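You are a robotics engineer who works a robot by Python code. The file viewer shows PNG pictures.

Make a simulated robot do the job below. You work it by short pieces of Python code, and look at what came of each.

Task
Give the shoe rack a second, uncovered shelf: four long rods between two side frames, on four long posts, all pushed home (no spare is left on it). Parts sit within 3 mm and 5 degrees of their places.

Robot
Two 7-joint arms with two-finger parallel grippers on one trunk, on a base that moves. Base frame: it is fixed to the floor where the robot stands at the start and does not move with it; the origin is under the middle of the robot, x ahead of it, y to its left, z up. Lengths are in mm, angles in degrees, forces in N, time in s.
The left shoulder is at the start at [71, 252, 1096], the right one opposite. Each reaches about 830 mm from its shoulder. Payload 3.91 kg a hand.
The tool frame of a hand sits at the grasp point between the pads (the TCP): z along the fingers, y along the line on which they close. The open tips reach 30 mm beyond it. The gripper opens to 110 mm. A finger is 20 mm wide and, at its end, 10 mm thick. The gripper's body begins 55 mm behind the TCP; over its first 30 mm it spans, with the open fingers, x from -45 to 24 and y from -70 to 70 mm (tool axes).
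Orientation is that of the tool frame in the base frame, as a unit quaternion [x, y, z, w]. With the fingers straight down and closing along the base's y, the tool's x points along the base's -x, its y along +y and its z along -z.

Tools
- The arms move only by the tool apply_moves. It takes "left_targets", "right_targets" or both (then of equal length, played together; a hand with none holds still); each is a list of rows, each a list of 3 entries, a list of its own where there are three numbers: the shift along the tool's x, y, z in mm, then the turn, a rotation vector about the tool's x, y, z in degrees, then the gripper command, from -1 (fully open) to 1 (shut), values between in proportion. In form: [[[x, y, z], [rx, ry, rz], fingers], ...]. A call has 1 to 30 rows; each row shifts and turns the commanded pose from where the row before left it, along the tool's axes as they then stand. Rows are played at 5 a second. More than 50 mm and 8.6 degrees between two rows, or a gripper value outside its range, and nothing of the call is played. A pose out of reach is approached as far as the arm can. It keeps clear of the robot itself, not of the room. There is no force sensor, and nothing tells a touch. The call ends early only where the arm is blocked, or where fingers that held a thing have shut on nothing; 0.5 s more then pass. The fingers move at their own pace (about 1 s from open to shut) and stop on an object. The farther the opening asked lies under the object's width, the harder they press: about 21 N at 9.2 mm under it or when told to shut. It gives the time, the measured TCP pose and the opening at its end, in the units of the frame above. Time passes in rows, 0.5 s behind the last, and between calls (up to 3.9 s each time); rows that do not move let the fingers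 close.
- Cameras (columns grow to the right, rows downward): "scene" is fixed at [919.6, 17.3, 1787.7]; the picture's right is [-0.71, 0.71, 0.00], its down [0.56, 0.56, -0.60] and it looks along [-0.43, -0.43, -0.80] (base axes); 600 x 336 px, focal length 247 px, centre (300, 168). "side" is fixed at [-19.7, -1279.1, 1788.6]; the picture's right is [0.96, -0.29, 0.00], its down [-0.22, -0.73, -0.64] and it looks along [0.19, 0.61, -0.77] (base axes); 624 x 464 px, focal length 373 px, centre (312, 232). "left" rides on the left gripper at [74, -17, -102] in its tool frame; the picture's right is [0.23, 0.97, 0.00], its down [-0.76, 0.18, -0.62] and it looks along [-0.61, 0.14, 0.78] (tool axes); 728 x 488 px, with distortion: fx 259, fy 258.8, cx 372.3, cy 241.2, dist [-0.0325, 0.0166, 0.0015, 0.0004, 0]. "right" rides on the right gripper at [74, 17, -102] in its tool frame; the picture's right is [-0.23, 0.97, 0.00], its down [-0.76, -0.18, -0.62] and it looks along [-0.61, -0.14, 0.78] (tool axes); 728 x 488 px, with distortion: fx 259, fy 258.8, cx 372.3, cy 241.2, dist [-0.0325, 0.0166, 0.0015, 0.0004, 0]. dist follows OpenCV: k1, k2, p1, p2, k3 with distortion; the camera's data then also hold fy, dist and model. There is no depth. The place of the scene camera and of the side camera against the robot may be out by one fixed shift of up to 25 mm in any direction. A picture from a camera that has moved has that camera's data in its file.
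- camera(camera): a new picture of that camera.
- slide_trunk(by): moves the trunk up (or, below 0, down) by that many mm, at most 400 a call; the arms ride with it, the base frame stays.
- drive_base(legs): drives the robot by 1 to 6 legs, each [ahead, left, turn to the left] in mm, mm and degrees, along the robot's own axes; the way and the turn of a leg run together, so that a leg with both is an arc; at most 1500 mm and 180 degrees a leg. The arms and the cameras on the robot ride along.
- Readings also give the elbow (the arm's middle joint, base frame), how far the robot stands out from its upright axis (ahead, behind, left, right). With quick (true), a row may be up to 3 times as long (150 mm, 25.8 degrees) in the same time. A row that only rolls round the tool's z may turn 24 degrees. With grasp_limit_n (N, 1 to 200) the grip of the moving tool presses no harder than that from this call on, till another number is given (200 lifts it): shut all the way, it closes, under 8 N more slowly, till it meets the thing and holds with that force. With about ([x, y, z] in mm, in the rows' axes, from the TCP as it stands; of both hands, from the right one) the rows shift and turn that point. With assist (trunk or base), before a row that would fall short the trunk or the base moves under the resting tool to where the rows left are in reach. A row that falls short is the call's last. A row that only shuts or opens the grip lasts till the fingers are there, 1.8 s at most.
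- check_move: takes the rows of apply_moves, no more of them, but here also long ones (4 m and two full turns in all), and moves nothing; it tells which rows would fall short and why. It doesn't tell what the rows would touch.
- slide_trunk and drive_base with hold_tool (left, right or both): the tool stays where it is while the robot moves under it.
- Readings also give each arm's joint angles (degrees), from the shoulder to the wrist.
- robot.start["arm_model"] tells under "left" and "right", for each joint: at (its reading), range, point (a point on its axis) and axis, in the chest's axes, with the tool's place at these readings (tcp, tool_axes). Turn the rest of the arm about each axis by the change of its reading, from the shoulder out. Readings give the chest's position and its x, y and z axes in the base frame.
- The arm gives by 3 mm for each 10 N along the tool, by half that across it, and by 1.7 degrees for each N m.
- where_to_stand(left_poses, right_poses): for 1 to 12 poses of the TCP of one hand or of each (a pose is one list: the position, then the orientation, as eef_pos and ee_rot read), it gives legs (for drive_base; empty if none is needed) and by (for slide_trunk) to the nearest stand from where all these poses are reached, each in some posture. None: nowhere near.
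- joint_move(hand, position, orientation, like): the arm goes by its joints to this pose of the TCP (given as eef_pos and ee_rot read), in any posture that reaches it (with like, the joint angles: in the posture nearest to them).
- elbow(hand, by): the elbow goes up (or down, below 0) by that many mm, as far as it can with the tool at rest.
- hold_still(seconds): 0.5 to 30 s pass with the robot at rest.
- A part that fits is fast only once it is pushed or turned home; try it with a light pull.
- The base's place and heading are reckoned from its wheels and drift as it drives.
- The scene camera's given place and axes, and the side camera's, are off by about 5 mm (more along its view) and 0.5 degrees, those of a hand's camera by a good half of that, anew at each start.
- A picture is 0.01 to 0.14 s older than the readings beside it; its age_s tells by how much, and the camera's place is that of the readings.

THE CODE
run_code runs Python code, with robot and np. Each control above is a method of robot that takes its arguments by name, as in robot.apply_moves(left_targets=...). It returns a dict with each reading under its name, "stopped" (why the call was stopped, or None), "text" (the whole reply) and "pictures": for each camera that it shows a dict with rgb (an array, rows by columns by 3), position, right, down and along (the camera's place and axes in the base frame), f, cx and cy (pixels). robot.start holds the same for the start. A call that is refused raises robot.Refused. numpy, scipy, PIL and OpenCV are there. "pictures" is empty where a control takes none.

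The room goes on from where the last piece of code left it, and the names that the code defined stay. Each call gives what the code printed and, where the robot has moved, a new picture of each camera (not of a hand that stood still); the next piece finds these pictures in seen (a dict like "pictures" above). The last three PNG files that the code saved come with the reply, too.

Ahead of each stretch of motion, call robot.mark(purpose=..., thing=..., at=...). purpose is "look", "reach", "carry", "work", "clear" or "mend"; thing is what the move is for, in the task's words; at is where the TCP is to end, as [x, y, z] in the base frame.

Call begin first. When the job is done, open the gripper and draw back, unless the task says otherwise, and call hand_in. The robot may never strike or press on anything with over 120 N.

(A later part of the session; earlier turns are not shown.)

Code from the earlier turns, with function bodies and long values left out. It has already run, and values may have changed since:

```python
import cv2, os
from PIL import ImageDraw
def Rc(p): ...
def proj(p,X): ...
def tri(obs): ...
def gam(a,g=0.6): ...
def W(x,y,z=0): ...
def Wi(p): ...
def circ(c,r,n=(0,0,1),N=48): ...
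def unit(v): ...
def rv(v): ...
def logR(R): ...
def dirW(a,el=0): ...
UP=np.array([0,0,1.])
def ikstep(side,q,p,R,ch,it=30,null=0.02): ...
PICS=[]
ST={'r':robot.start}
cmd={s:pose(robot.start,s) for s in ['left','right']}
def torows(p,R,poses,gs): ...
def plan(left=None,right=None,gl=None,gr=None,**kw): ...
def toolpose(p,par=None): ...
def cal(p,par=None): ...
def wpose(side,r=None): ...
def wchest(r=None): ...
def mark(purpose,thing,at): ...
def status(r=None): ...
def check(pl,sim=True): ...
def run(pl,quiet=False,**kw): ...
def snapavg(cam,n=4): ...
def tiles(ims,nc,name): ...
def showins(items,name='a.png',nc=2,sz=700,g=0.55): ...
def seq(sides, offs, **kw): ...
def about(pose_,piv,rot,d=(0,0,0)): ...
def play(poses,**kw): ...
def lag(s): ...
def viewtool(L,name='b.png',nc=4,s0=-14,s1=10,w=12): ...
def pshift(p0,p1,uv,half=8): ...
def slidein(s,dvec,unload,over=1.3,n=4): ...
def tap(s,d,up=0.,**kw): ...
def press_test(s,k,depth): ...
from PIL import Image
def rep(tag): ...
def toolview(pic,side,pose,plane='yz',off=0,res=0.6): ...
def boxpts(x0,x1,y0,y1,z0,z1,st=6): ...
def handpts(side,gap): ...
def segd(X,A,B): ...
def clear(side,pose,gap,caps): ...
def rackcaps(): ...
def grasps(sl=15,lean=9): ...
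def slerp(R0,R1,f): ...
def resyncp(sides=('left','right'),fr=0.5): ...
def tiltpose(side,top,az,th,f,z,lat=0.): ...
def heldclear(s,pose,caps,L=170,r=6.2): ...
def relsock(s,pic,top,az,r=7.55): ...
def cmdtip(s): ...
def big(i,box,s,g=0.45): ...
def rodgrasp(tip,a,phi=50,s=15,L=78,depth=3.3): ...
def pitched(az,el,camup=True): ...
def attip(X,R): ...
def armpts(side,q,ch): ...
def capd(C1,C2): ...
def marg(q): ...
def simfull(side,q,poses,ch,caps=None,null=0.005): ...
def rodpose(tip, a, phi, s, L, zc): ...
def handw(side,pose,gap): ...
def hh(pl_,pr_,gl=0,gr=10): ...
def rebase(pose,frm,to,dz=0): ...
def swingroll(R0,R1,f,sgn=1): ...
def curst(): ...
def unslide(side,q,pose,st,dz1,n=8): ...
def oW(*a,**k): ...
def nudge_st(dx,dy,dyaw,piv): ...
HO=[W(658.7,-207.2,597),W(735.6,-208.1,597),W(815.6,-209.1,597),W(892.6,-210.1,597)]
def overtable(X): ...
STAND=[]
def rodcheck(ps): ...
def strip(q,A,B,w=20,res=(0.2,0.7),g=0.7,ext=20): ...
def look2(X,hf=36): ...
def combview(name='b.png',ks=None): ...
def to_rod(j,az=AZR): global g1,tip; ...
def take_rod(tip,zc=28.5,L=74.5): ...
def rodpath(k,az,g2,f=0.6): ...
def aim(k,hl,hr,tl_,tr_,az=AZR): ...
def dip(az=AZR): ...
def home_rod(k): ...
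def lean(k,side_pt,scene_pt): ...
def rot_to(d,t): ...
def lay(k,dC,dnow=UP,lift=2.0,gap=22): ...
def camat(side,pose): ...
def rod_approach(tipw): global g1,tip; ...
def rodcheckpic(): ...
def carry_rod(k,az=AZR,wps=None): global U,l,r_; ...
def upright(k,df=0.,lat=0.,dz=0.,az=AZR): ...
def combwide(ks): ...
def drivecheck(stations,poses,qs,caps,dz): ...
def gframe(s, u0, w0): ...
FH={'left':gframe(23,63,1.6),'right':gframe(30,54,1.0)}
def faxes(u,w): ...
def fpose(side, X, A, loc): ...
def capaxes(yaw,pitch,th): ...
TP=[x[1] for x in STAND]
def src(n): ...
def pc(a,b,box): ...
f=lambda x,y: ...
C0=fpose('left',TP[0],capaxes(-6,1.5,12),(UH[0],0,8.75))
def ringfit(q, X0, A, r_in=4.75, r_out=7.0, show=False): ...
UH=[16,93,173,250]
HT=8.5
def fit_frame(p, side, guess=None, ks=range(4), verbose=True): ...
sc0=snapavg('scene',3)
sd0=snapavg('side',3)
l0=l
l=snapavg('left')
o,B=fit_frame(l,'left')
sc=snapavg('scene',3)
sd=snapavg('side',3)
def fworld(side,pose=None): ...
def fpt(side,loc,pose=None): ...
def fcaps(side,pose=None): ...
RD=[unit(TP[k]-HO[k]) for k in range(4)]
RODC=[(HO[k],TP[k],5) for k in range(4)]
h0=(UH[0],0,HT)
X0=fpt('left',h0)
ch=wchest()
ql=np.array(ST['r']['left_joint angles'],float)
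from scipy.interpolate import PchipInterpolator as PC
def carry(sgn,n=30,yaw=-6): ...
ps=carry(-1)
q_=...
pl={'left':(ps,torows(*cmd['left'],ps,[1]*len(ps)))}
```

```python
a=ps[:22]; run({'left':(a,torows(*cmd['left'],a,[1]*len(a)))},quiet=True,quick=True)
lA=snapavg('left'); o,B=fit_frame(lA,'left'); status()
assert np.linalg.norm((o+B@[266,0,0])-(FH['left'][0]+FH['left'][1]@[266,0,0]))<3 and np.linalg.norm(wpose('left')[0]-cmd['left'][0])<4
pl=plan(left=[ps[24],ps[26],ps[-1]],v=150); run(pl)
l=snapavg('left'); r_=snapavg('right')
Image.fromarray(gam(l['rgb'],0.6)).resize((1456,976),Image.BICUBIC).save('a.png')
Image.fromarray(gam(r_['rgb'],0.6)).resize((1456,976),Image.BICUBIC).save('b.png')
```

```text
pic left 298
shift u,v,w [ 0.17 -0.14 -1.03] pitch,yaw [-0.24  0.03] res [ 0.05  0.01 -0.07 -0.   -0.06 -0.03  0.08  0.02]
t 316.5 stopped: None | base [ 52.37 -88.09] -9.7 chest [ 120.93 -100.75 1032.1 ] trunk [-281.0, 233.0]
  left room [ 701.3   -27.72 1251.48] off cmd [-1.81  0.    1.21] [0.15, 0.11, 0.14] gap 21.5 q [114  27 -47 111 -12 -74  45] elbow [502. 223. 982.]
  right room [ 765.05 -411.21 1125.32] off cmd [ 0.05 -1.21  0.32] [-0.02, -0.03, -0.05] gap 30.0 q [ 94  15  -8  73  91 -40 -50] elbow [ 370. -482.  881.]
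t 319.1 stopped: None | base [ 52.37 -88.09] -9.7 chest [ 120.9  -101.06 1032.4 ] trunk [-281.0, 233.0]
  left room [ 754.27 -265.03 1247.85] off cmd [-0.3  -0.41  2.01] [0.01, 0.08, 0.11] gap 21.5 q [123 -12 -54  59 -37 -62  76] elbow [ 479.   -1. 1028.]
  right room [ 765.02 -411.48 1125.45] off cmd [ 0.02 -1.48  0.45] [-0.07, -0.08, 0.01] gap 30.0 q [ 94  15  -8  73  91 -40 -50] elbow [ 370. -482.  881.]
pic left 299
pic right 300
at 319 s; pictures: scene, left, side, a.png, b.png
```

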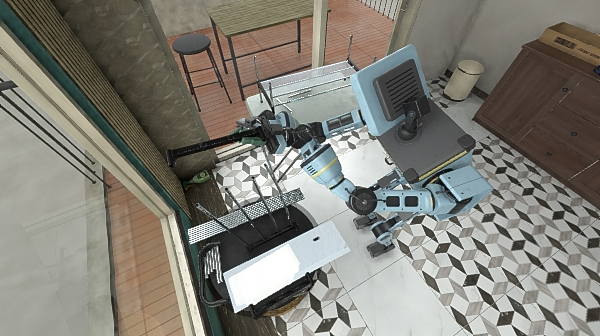

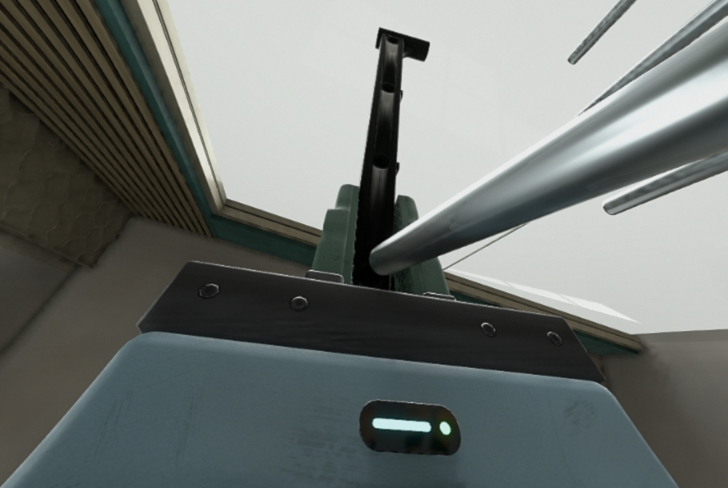

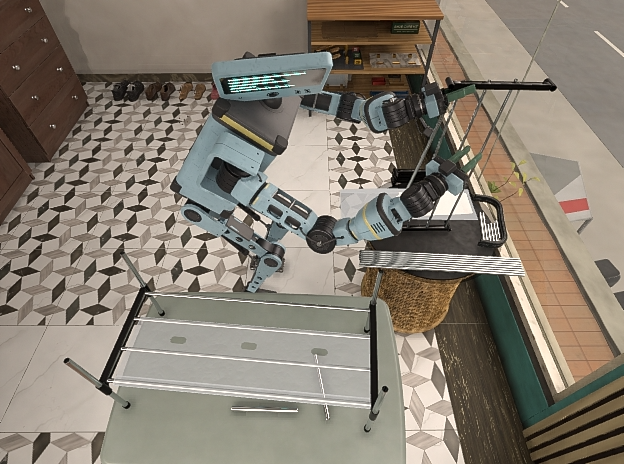

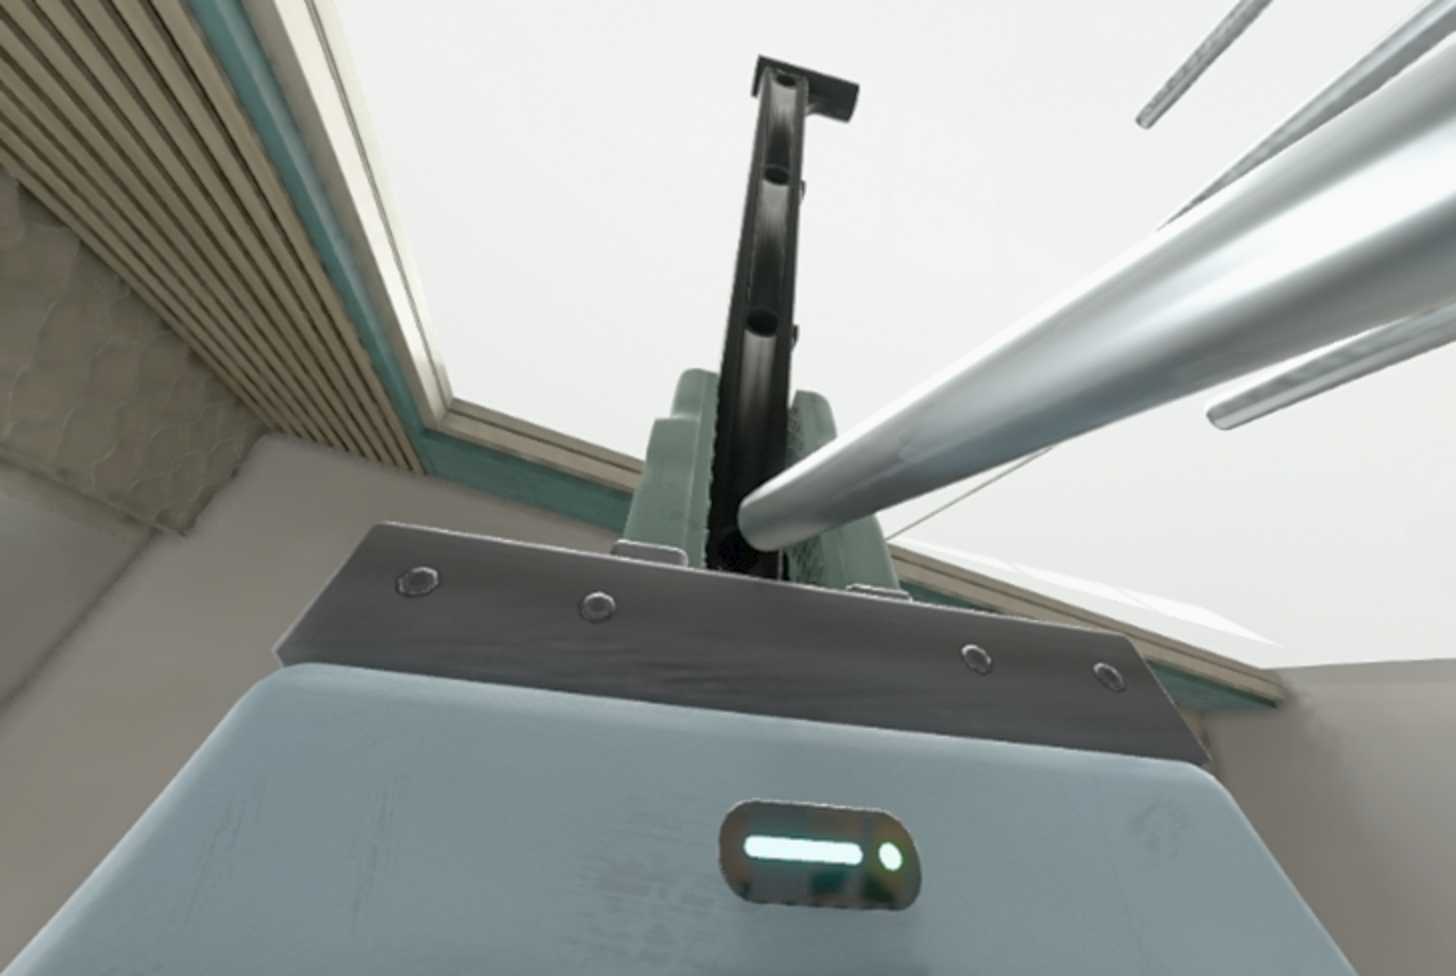

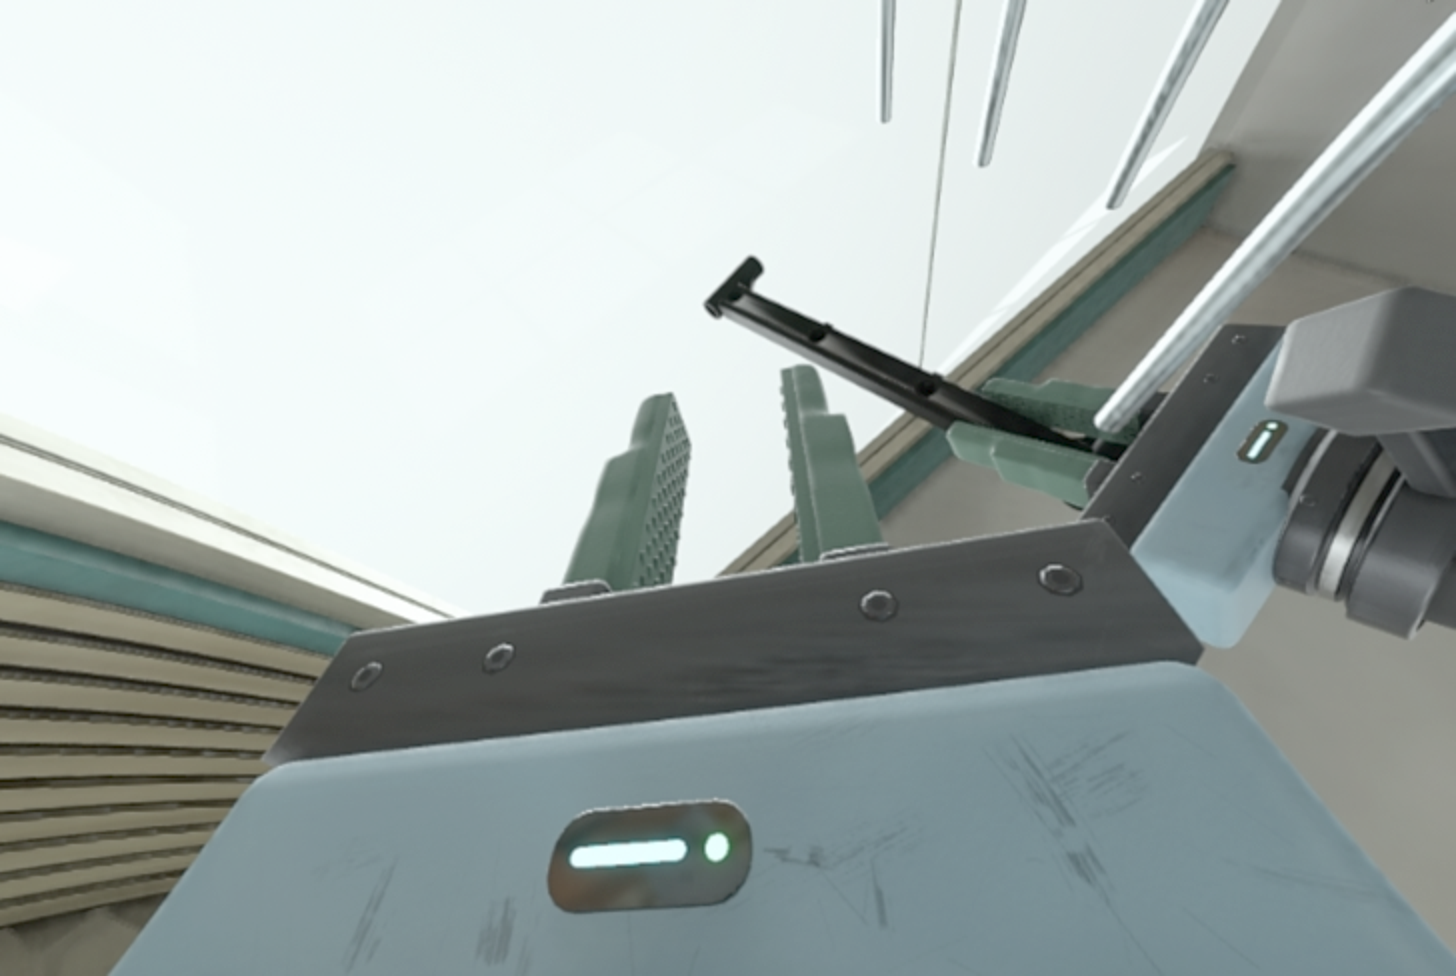

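```python
from scipy.optimize import least_squares
def gray(q):
    p=PICS[q['id']]
    if 'gr' not in p: p['gr']=p.get('fl',p['rgb']).astype(np.float32)
    return p['gr']
def edgefind(q,uv,nn,rng=2.0):
    t=np.arange(-rng-0.6,rng+0.61,0.1); Pn=(uv[:,None]+t[None,:,None]*nn[:,None]).astype(np.float32)
    I=cv2.remap(gray(q),Pn[...,0],Pn[...,1],cv2.INTER_CUBIC); D=np.linalg.norm(I[:,8:]-I[:,:-8],axis=2); tt=t[4:-4]
    k=(D*np.exp(-0.5*(tt/rng)**2)).argmax(1); wv=np.clip(D-0.6*D[np.arange(len(k)),k][:,None],0,None)*(abs(tt[None]-tt[k][:,None])<0.9)
    return (wv*tt).sum(1)/(wv.sum(1)+1e-9),D[np.arange(len(k)),k]
def cylpts(q,T,d,rad,s0,s1,rim=True,ns=14):
    # silhouette points (3D) and outward directions of a cylinder that ends at T and runs along -d
    c=q['position']-T; cp=c-d*(c@d); D=np.linalg.norm(cp); e1=cp/D; e2=np.cross(d,e1); a=np.arccos(rad/D); X=[];N=[]
    for sg in (1,-1):
        n=np.cos(a)*e1+sg*np.sin(a)*e2
        for s in np.linspace(s0,s1,ns): X.append(T-d*s+rad*n); N.append(d*sg)
    if rim:
        f=1 if c@d<0 else -1
        for b in np.radians(np.linspace(-50,50,7)): X.append(T+rad*f*(np.cos(b)*e1+np.sin(b)*e2)); N.append(-(-np.sin(b)*e1+np.cos(b)*e2))
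    X=np.array(X); uv=proj(q,X); tg=proj(q,X+0.1*np.array(N))-uv; nn=np.c_[tg[:,1],-tg[:,0]]; nn/=np.linalg.norm(nn,axis=1)[:,None]
    if nn[0]@(uv[0]-uv[ns])<0: nn=-nn
    return uv,nn
def rodfit(views,T,base,rad=4.9,it=4,verbose=True):
    # views: (camera, s0, s1, rim); the rod runs from base to T
    x=np.zeros(5+len(views)); d0=unit(T-base); E=np.linalg.svd(d0[None])[2][1:]
    mod=lambda x:(T+x[:3],unit(T+x[:3]-base-x[3:5]@E))
    for k in range(it):
        obs=[]
        for q,s0,s1,rim in views:
            uv,nn=cylpts(q,*mod(x),rad,s0,s1,rim); t,g=edgefind(q,uv,nn,[4,2,1.2,1.2][min(k+4-it,3)]); obs.append((uv+t[:,None]*nn,nn,np.clip(g/40,0,1)))
        def res(x): return np.concatenate([(((cylpts(q,*mod(x),rad,s0,s1,rim)[0]-o)*nn).sum(1)+x[5+i])*w/0.25 for i,((q,s0,s1,rim),(o,nn,w)) in enumerate(zip(views,obs))]+[x[3:5]/3,x[5:]/0.3,x[:3]/10])
        s=least_squares(res,x,loss='cauchy',f_scale=[6,2,1,1][min(k+4-it,3)]); x=s.x
    if verbose: print('tip',Wi(mod(x)[0]),'moved',Wi(x[:3]),'base',x[3:5],'bias',x[5:],'med',round(np.median(abs(res(x)))*0.25,2))
    return mod(x)
def rodpoly(q,T,d,L=40,rad=4.9):
    uv=cylpts(q,T,d,rad,0,L); c=q['position']-T; cp=c-d*(c@d); D=np.linalg.norm(cp); e1=cp/D; e2=np.cross(d,e1); a=np.arccos(rad/D)
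    arc=np.array([T+rad*(np.cos(b)*e1+np.sin(b)*e2) for b in np.linspace(-a,a,25)]); return np.vstack([arc[0]-d*L,arc,arc[-1]-d*L])
def framepolys(side,pose):
    O,A=fworld(side,pose); f=lambda x:O+np.array(x,float)@A.T
    return [circ(f([u,0,HT]),5,A[:,2]) for u in UH]+[f([[8,10,HT],[258,10,HT],[258,-10,HT],[8,-10,HT]])]+[circ(f([u,v,0]),8.4,A[:,1]) for u in (0,266) for v in (16,-35)]
def fingerpolys(pose,h=10.75): return [pose[0]+np.array([[10,s*h,-30],[10,s*h,30],[-10,s*h,30],[-10,s*h,20]])@pose[1].T for s in (1,-1)]
cl,cr,cA=cal(l),cal(r_),cal(lA); PL=toolpose(l)
T0,d0=rodfit([(cl,1.5,40,True),(cr,2,70,True)],TP[0],HO[0])
T1,d1=rodfit([(cl,2,40,True),(cr,2,70,True)],TP[1],HO[1])
T3,d3=rodfit([(cl,2,40,True),(cr,2,70,True)],TP[3],HO[3])
O,A=fworld('left',PL); print('tip0 in frame',(T0-O)@A,d0@A)
pol=lambda q:framepolys('left',PL)+fingerpolys(PL)+[rodpoly(q,T0,d0),rodpoly(q,T1,d1),rodpoly(q,T3,d3)]
showins([(l,T0,40,pol),(r_,fpt('left',[35,0,20],PL),55,pol),(r_,fpt('left',[220,0,8],PL),40,pol),(l,fpt('left',[220,0,8],PL),40,pol)],'a.png',2,750,0.4)
Image.fromarray(gam(lA['rgb'],0.6)).resize((1456,976),Image.BICUBIC).save('b.png')
```

```text
tip [ 733.05 -259.28 1212.98] moved [ 2.84 -0.48  4.54] base [ 9.09 -1.52] bias [1.19 0.13] med 0.08
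tip [ 799.65 -144.45 1210.8 ] moved [-1.04 -3.34  3.85] base [-0.78 -0.62] bias [-1.26 -1.17] med 0.05
tip [ 966.08 -135.59 1209.66] moved [ 1.74 -1.36  4.53] base [ 1.04 -3.38] bias [-0.87 -0.92] med 0.08
tip0 in frame [12.95 -7.72 46.8 ] [ 0.16  0.2  -0.97]
at 319 s; pictures: a.png, b.png
```

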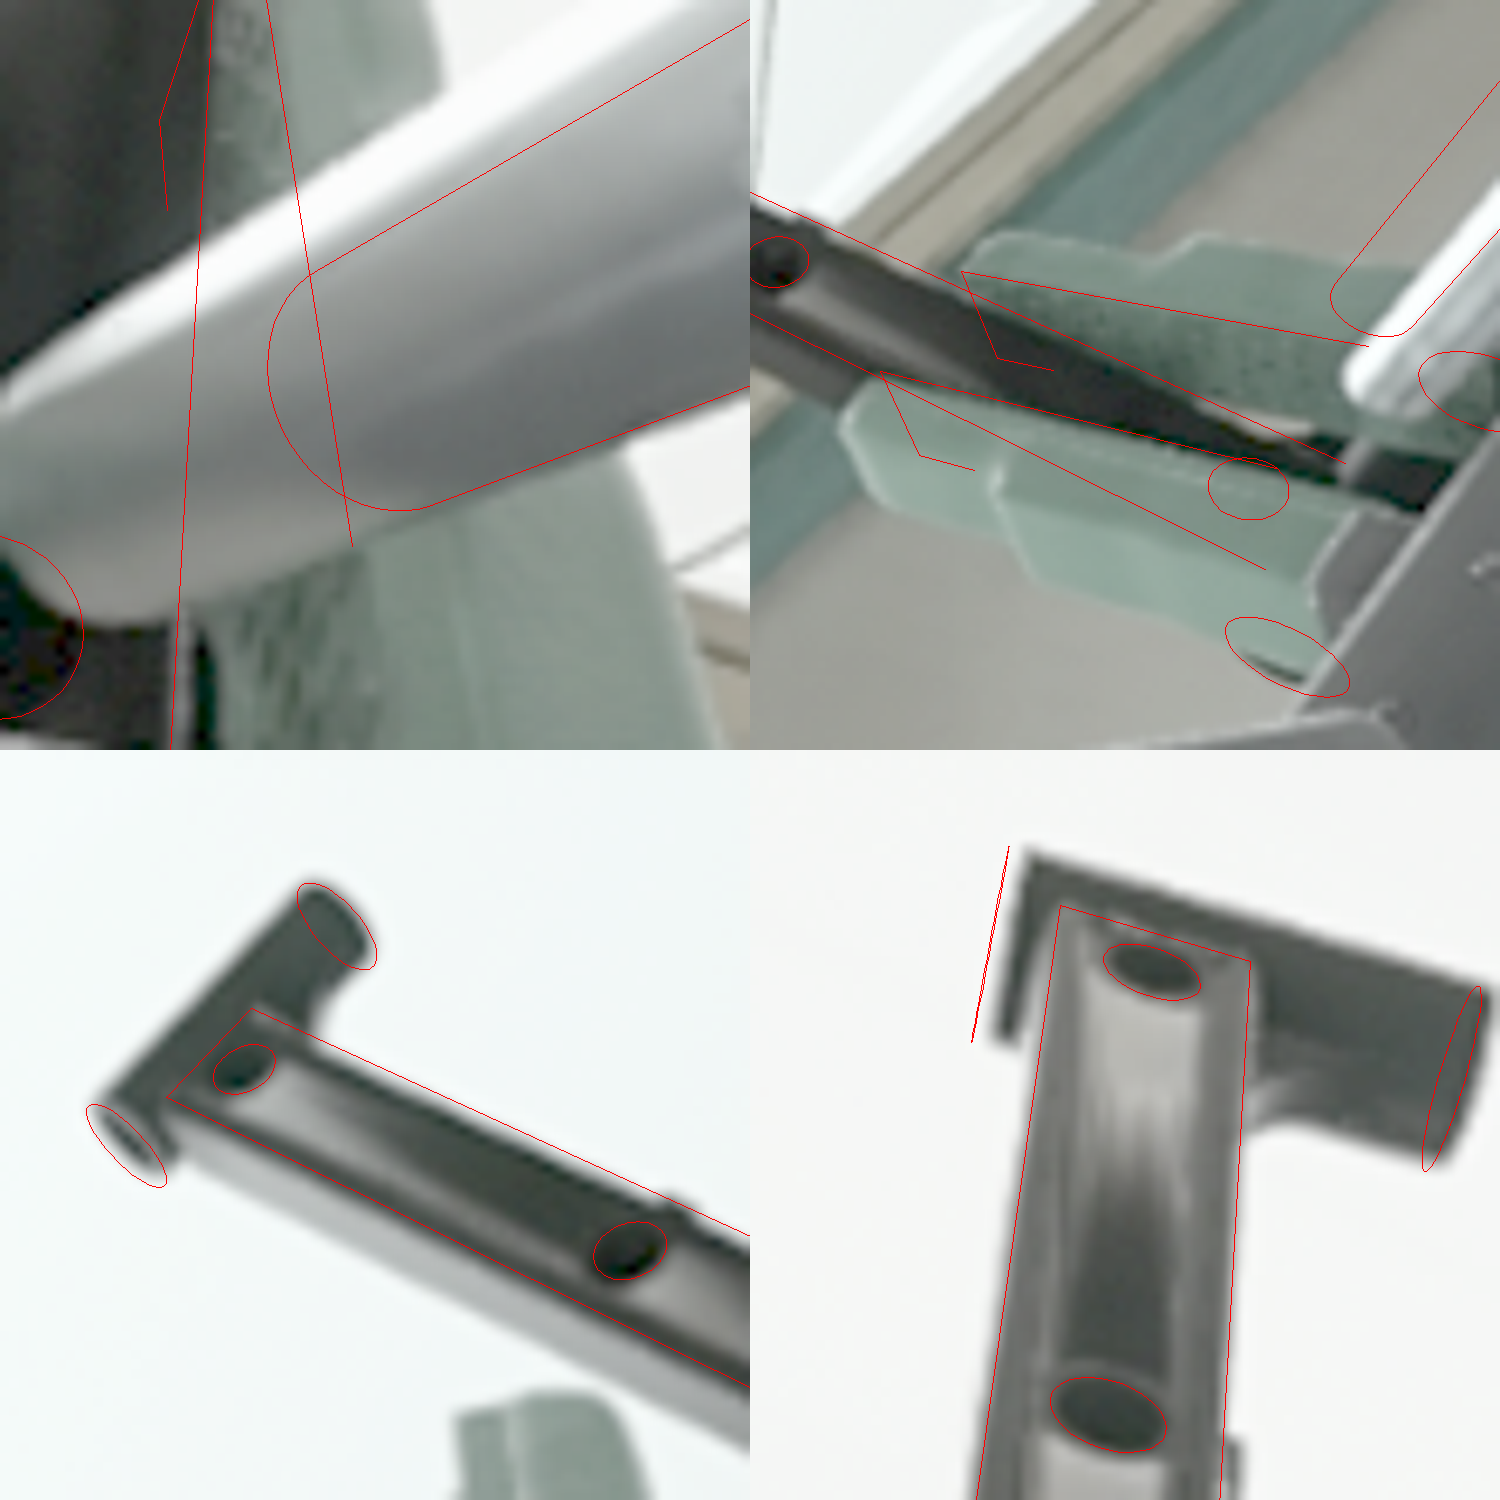

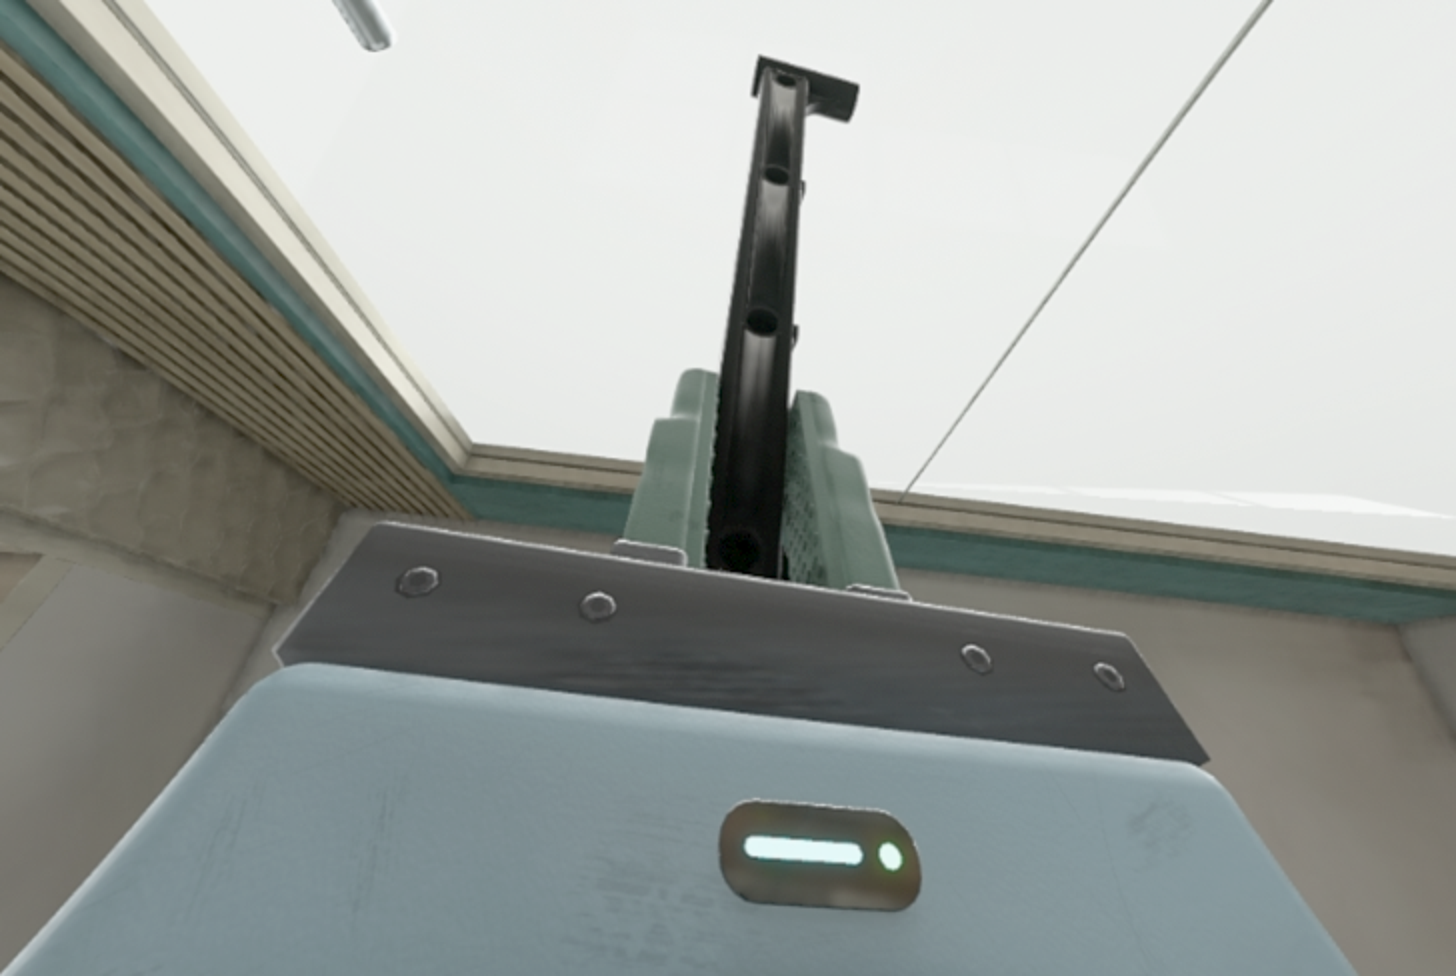

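```python
X,e=tri([(cl,380.5,261),(cr,553.5,209.5)]); print(Wi(X),e)
T0,d0=rodfit([(cl,1.5,30,True),(cr,2,70,True)],X,HO[0])
X,e=tri([(cl,609,207),(cr,556,101)]); print(Wi(X),e)
T1,d1=rodfit([(cl,2,40,True),(cr,2,70,True)],X,HO[1])
O,A=fworld('left',PL); print('tip0 in frame',(T0-O)@A,d0@A)
pol=lambda q:framepolys('left',PL)+fingerpolys(PL)+[rodpoly(q,T0,d0),rodpoly(q,T1,d1),rodpoly(q,T3,d3)]
showins([(l,T0,30,pol),(r_,T0,20,pol),(l,T1,18,pol),(r_,T1,15,pol),(l,T3,15,pol),(r_,T3,15,pol)],'a.png',3,560,0.5)
```

```text
[ 724.86 -269.62 1211.05] [0.8, 0.8]
tip [ 725.14 -269.11 1211.96] moved [0.28 0.51 0.91] base [4.06 0.43] bias [0.46 0.12] med 0.1
[ 800.18 -145.53 1210.45] [0.1, 0.1]
tip [ 798.88 -147.08 1209.72] moved [-1.29 -1.55 -0.74] base [ 3.83 -1.7 ] bias [-0.08 -1.17] med 0.06
tip0 in frame [ 6.07  2.7  48.88] [ 0.15  0.21 -0.97]
at 319 s; pictures: a.png
```

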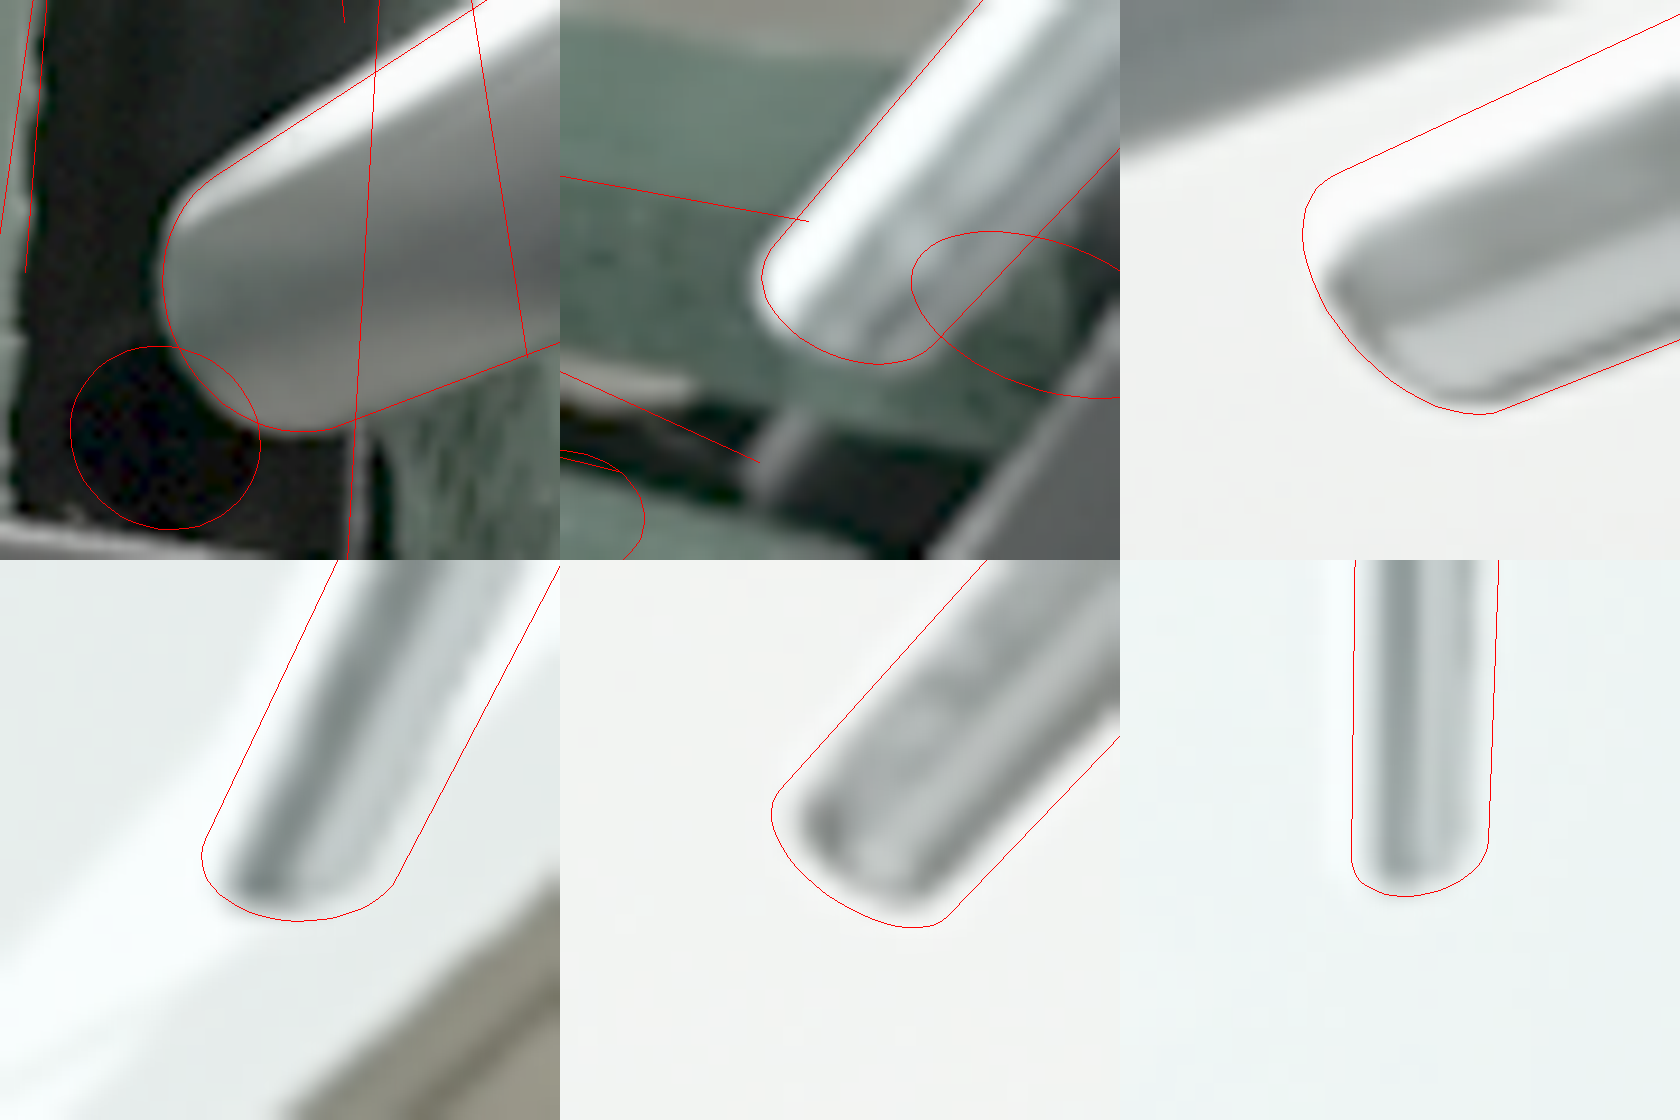

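```python
def tocmd(X,PL,vec=False):
    Q=cmd['left'][1]@PL[1].T; return Q@X if vec else cmd['left'][0]+Q@(X-PL[0])
TP=[T0,T1,TP[2]+W(0,-3,3),T3]
Tw,dw=tocmd(T0,PL),tocmd(d0,PL,True); Ac=fworld('left')[1]; At=rv(Ac[:,0]*2.0)@Ac; print(dw@At)
wp=[fpose('left',Tw+dw*s,At,h0) for s in (36,5)]
pl=plan(left=wp,v=45,blend=0.25); print([clear('left',p,21.4,[(Tw-dw*300,Tw-dw*2,5)]) for p in pl['left'][0]])
assert abs((dw@At)[1])<0.19 and check(pl,False)
mark('carry','side frame',wp[-1][0]); run(pl)
def look():
    global l,r_,cl,cr,PL
    l=snapavg('left'); r_=snapavg('right'); cl,cr=cal(l),cal(r_); PL=toolpose(l)
look()
T0,d0=rodfit([(cl,1.5,40,True),(cr,22,90,False)],T0,HO[0]); O,A=fworld('left',PL); print('tip0 in frame',(T0-O)@A,d0@A)
pol=lambda q:framepolys('left',PL)[:5]+fingerpolys(PL)+[rodpoly(q,T0,d0,70)]
showins([(l,T0,30,pol),(r_,fpt('left',[35,0,20],PL),55,pol)],'a.png',2,800,0.4)
```

```text
[ 0.15  0.17 -0.97]
[[np.float64(10.6), np.float64(7.1)], [np.float64(5.2), np.float64(9.3)], [np.float64(1.1), np.float64(9.5)], [np.float64(1.1), np.float64(9.5)], [np.float64(1.1), np.float64(9.5)], [np.float64(1.1), np.float64(9.5)]]
check: 6 rows; every row is in reach
t 320.6 stopped: None | base [ 52.39 -88.19] -9.7 chest [ 120.93 -101.16 1032.4 ] trunk [-281.0, 233.0]
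  left room [ 746.29 -272.3  1211.59] off cmd [ 0.47 -0.7   0.89] [0.04, 0.01, -0.03] gap 21.5 q [118 -11 -56  63 -40 -64  76] elbow [479.   2. 998.]
  right room [ 765.   -411.74 1125.44] off cmd [ 0.   -1.74  0.44] [-0.02, -0.06, -0.04] gap 30.0 q [ 94  15  -8  73  91 -40 -50] elbow [ 370. -482.  881.]
pic left 301
pic right 302
tip [ 724.94 -269.61 1212.31] moved [-0.21 -0.49  0.35] base [0.48 0.42] bias [0.28 0.23] med 0.07
tip0 in frame [14.01 -0.46 12.35] [ 0.15  0.17 -0.97]
at 321 s; pictures: scene, left, side, a.png
```

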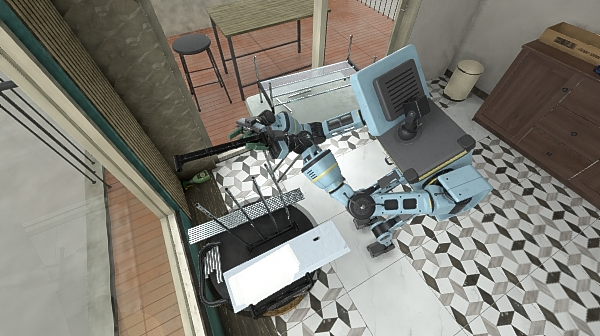

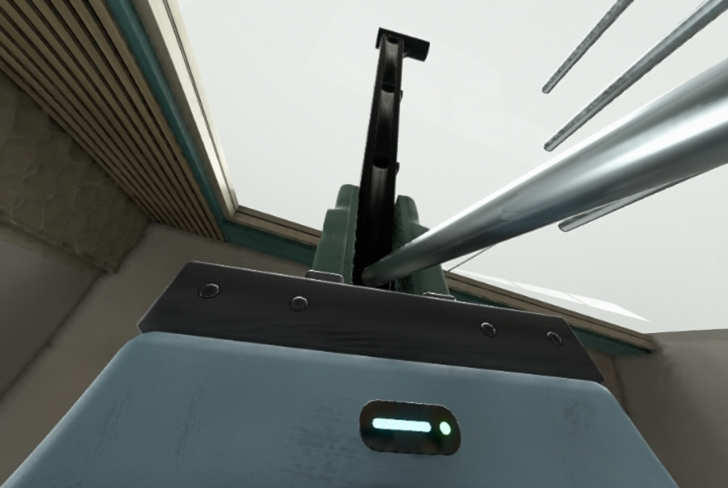

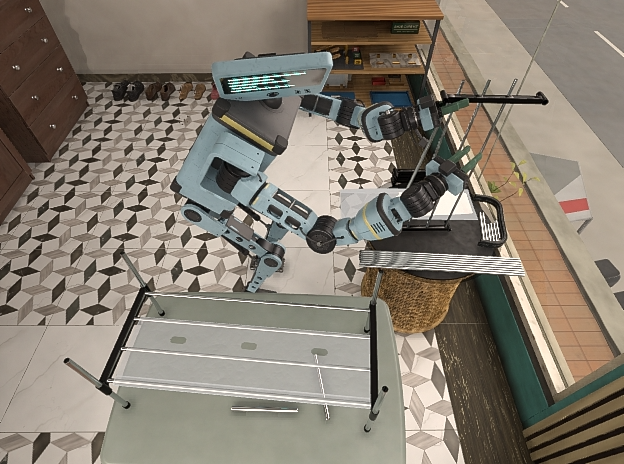

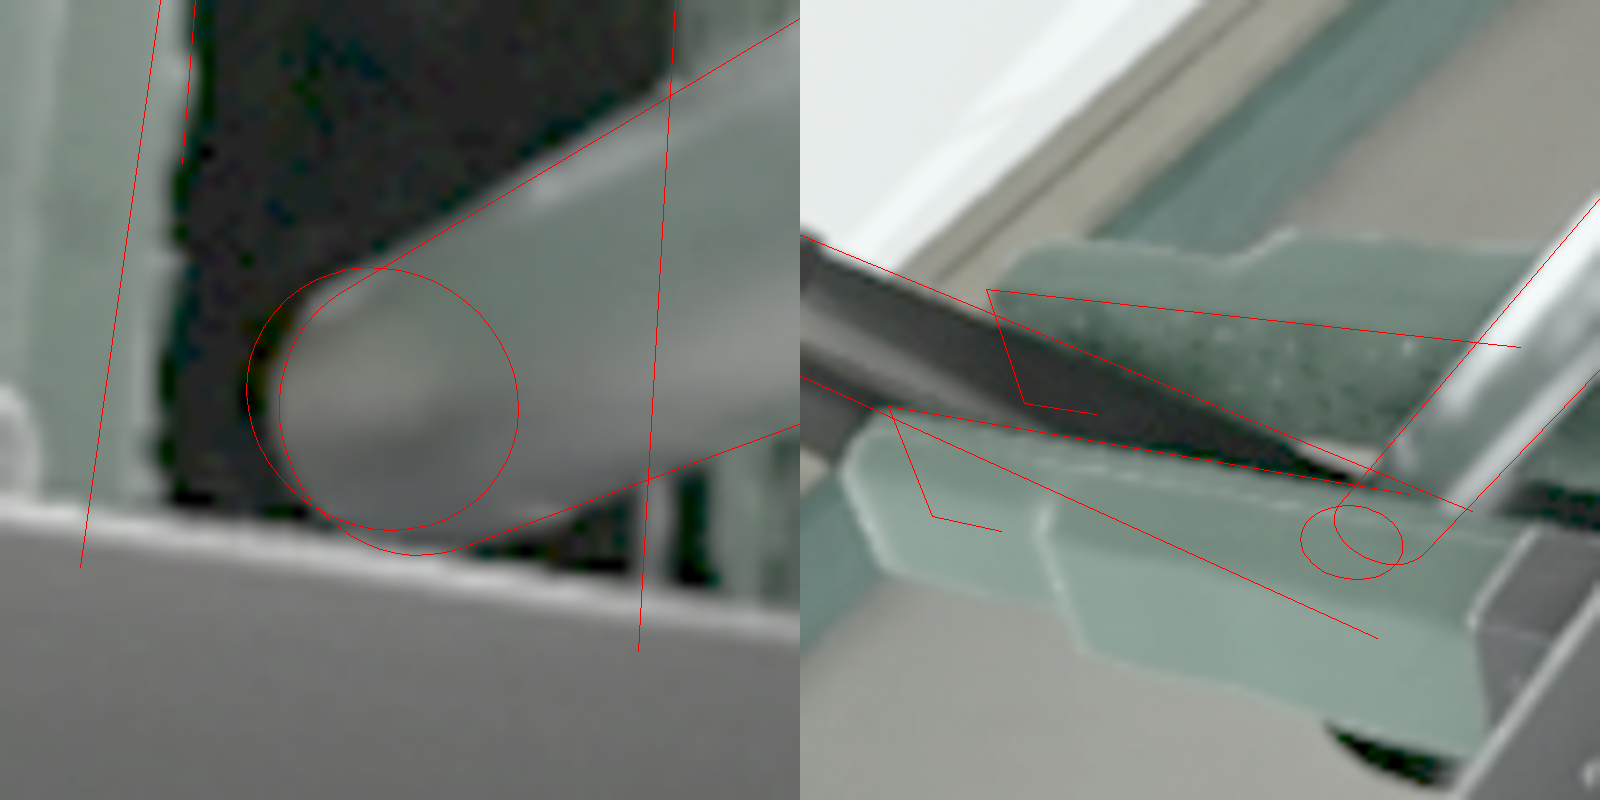

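```python
def inframe(q,PL):
    O,A=fworld('left',PL); q=dict(q); M=A.T@Rc(q); q['position']=(q['position']-O)@A; q['right'],q['down'],q['along']=M.T; return q
def faceview(q,u0,u1,v0=-14,v1=14,res=0.1,w=HT,g=0.35,marks=True,gain=1):
    U,V=np.meshgrid(np.arange(u0,u1,res),np.arange(v0,v1,res)); uv=proj(q,np.c_[U.ravel(),V.ravel(),np.full(U.size,w)]).astype(np.float32)
    I=cv2.remap(gray(q),uv[:,0].reshape(U.shape),uv[:,1].reshape(U.shape),cv2.INTER_CUBIC); im=Image.fromarray(gam((I*gain).clip(0,255),g)); d=ImageDraw.Draw(im)
    if marks:
        for u in UH:
            x,y=(u-u0)/res,-v0/res
            for a in range(0,360,20): d.arc([x-5/res,y-5/res,x+5/res,y+5/res],a,a+6,fill=(255,0,0))
            d.line([x-4,y,x+4,y],fill='red'); d.line([x,y-4,x,y+4],fill='red')
    return im
r_=snapavg('right',16); l=snapavg('left',16); cl,cr=cal(l),cal(r_)
fl,fr=inframe(cl,PL),inframe(cr,PL); print(fl['position'],fr['position'])
for q in (fl,fr): print([(np.round(X,2).tolist(),round(rr,2)) for X,rr in [ringfit(q,np.array([u,0,HT]),np.eye(3)) for u in UH[1:]]])
tiles([faceview(q,u-18,u+18,res=0.07,g=0.6,gain=4) for q in (fl,fr) for u in UH[1:]],3,'a.png')
```

```text
pic right 303
pic left 304
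[-29.64  19.07 123.97] [ -4.6  149.76 218.18]
[([92.1, -0.23, 8.5], np.float64(5.33)), ([172.56, -0.01, 8.5], np.float64(5.35)), ([250.27, 0.05, 8.5], np.float64(5.18))]
[([93.07, 0.91, 8.5], np.float64(5.45)), ([173.39, 0.52, 8.5], np.float64(5.38)), ([250.74, 0.07, 8.5], np.float64(5.09))]
at 321 s; pictures: a.png
```

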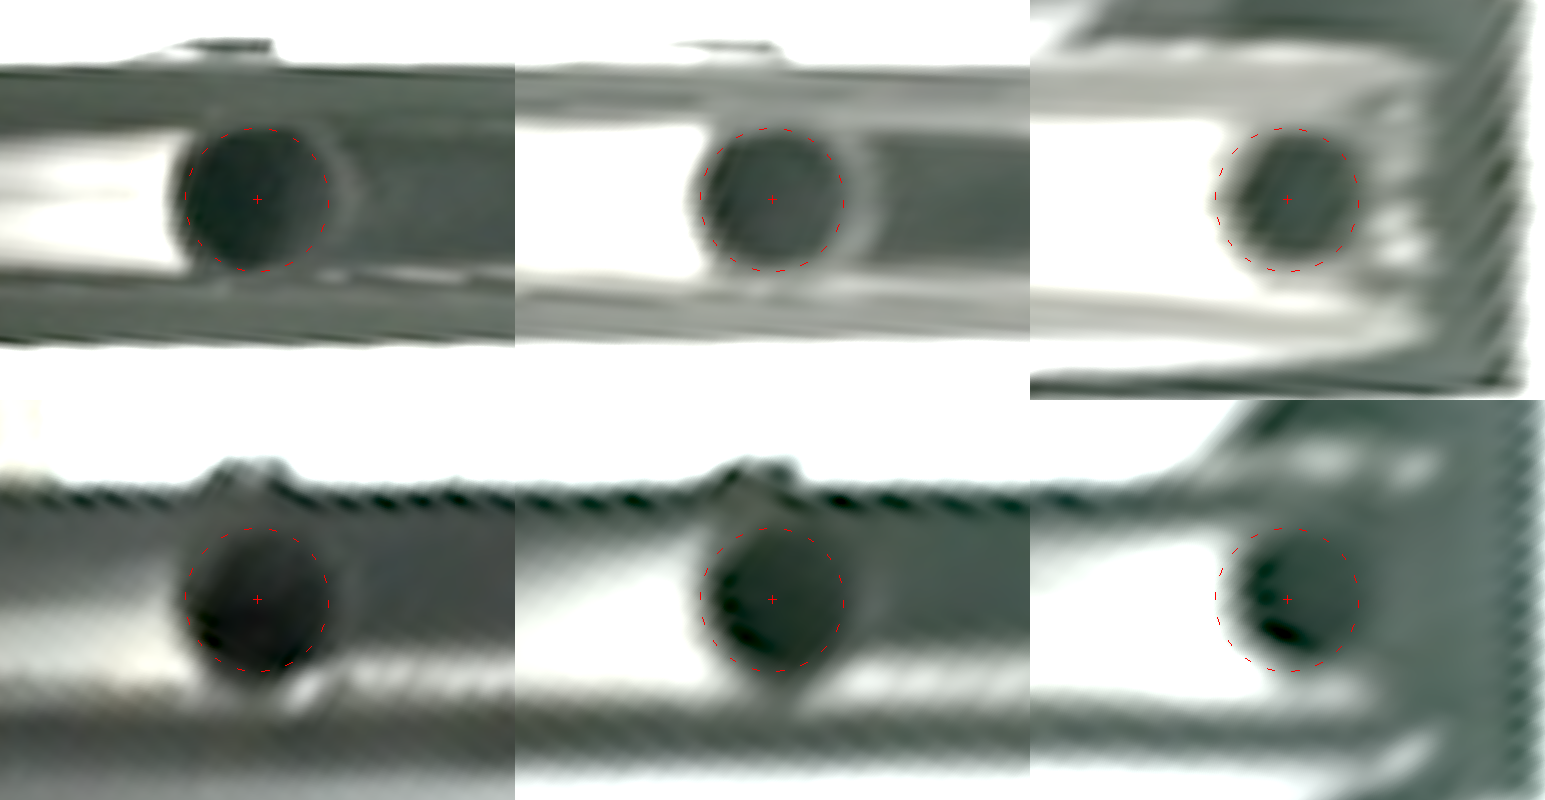

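```python
def hookposes(k,Tf,df,Ds,k_=0.45,sat=0.9,D0=-0.2,wt=(1,1)):
    # Tf, df: the rod's tip and axis in the frame as measured now
    O,A=fworld('left'); Tw=O+A@Tf; sg=np.sign(df[:2])*wt; out=[]
    for D in Ds:
        off=sg*np.clip(-k_*(D-D0),-sat,sat); loc=np.array([UH[k]+off[0],off[1],HT])+df*D/abs(df[2]); out.append(fpose('left',Tw,A,loc))
    return out
O,A=fworld('left',PL); Tf=(T0-O)@A+[-0.1,0,0.1]; df=d0@A
ps=hookposes(0,Tf,df,[-3.2,-2.6,-2.0,-1.4,-0.8,-0.2,0.4,1.0,1.7,2.5])
mark('work','side frame onto the long rods',ps[-1][0]); play({'left':ps}); lp,rp=l,r_; look()
Tp=np.array([UH[0]-0.5,-0.5,HT])+df*2.5; O,A=fworld('left',PL); print('rod as before, in the frame now',(T0-O)@A)
pol=lambda q:framepolys('left',PL)[:1]+[rodpoly(q,O+A@Tp,d0,70)]
showins([(l,T0,22,pol),(l,T0,22,lambda q:[]),(r_,fpt('left',[35,0,20],PL),45,pol),(rp,fpt('left',[35,0,20],PL),45,pol)],'a.png',2,700,0.4)
```

```text
t 322.9 stopped: None | base [ 52.37 -88.09] -9.7 chest [ 120.93 -101.16 1032.4 ] trunk [-281.0, 233.0]
  left room [ 744.02 -273.93 1204.71] off cmd [-0.41 -1.89  0.49] [-0.09, -0.05, -0.01] gap 21.5 q [117 -11 -56  64 -40 -64  76] elbow [478.   2. 993.]
  right room [ 765.05 -411.66 1125.38] off cmd [ 0.05 -1.66  0.38] [-0.0, -0.05, -0.13] gap 30.0 q [ 94  15  -8  73  91 -40 -50] elbow [ 370. -482.  881.]
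pic left 305
pic right 306
rod as before, in the frame now [16.8  -0.93  5.14]
at 323 s; pictures: scene, left, side, a.png
```

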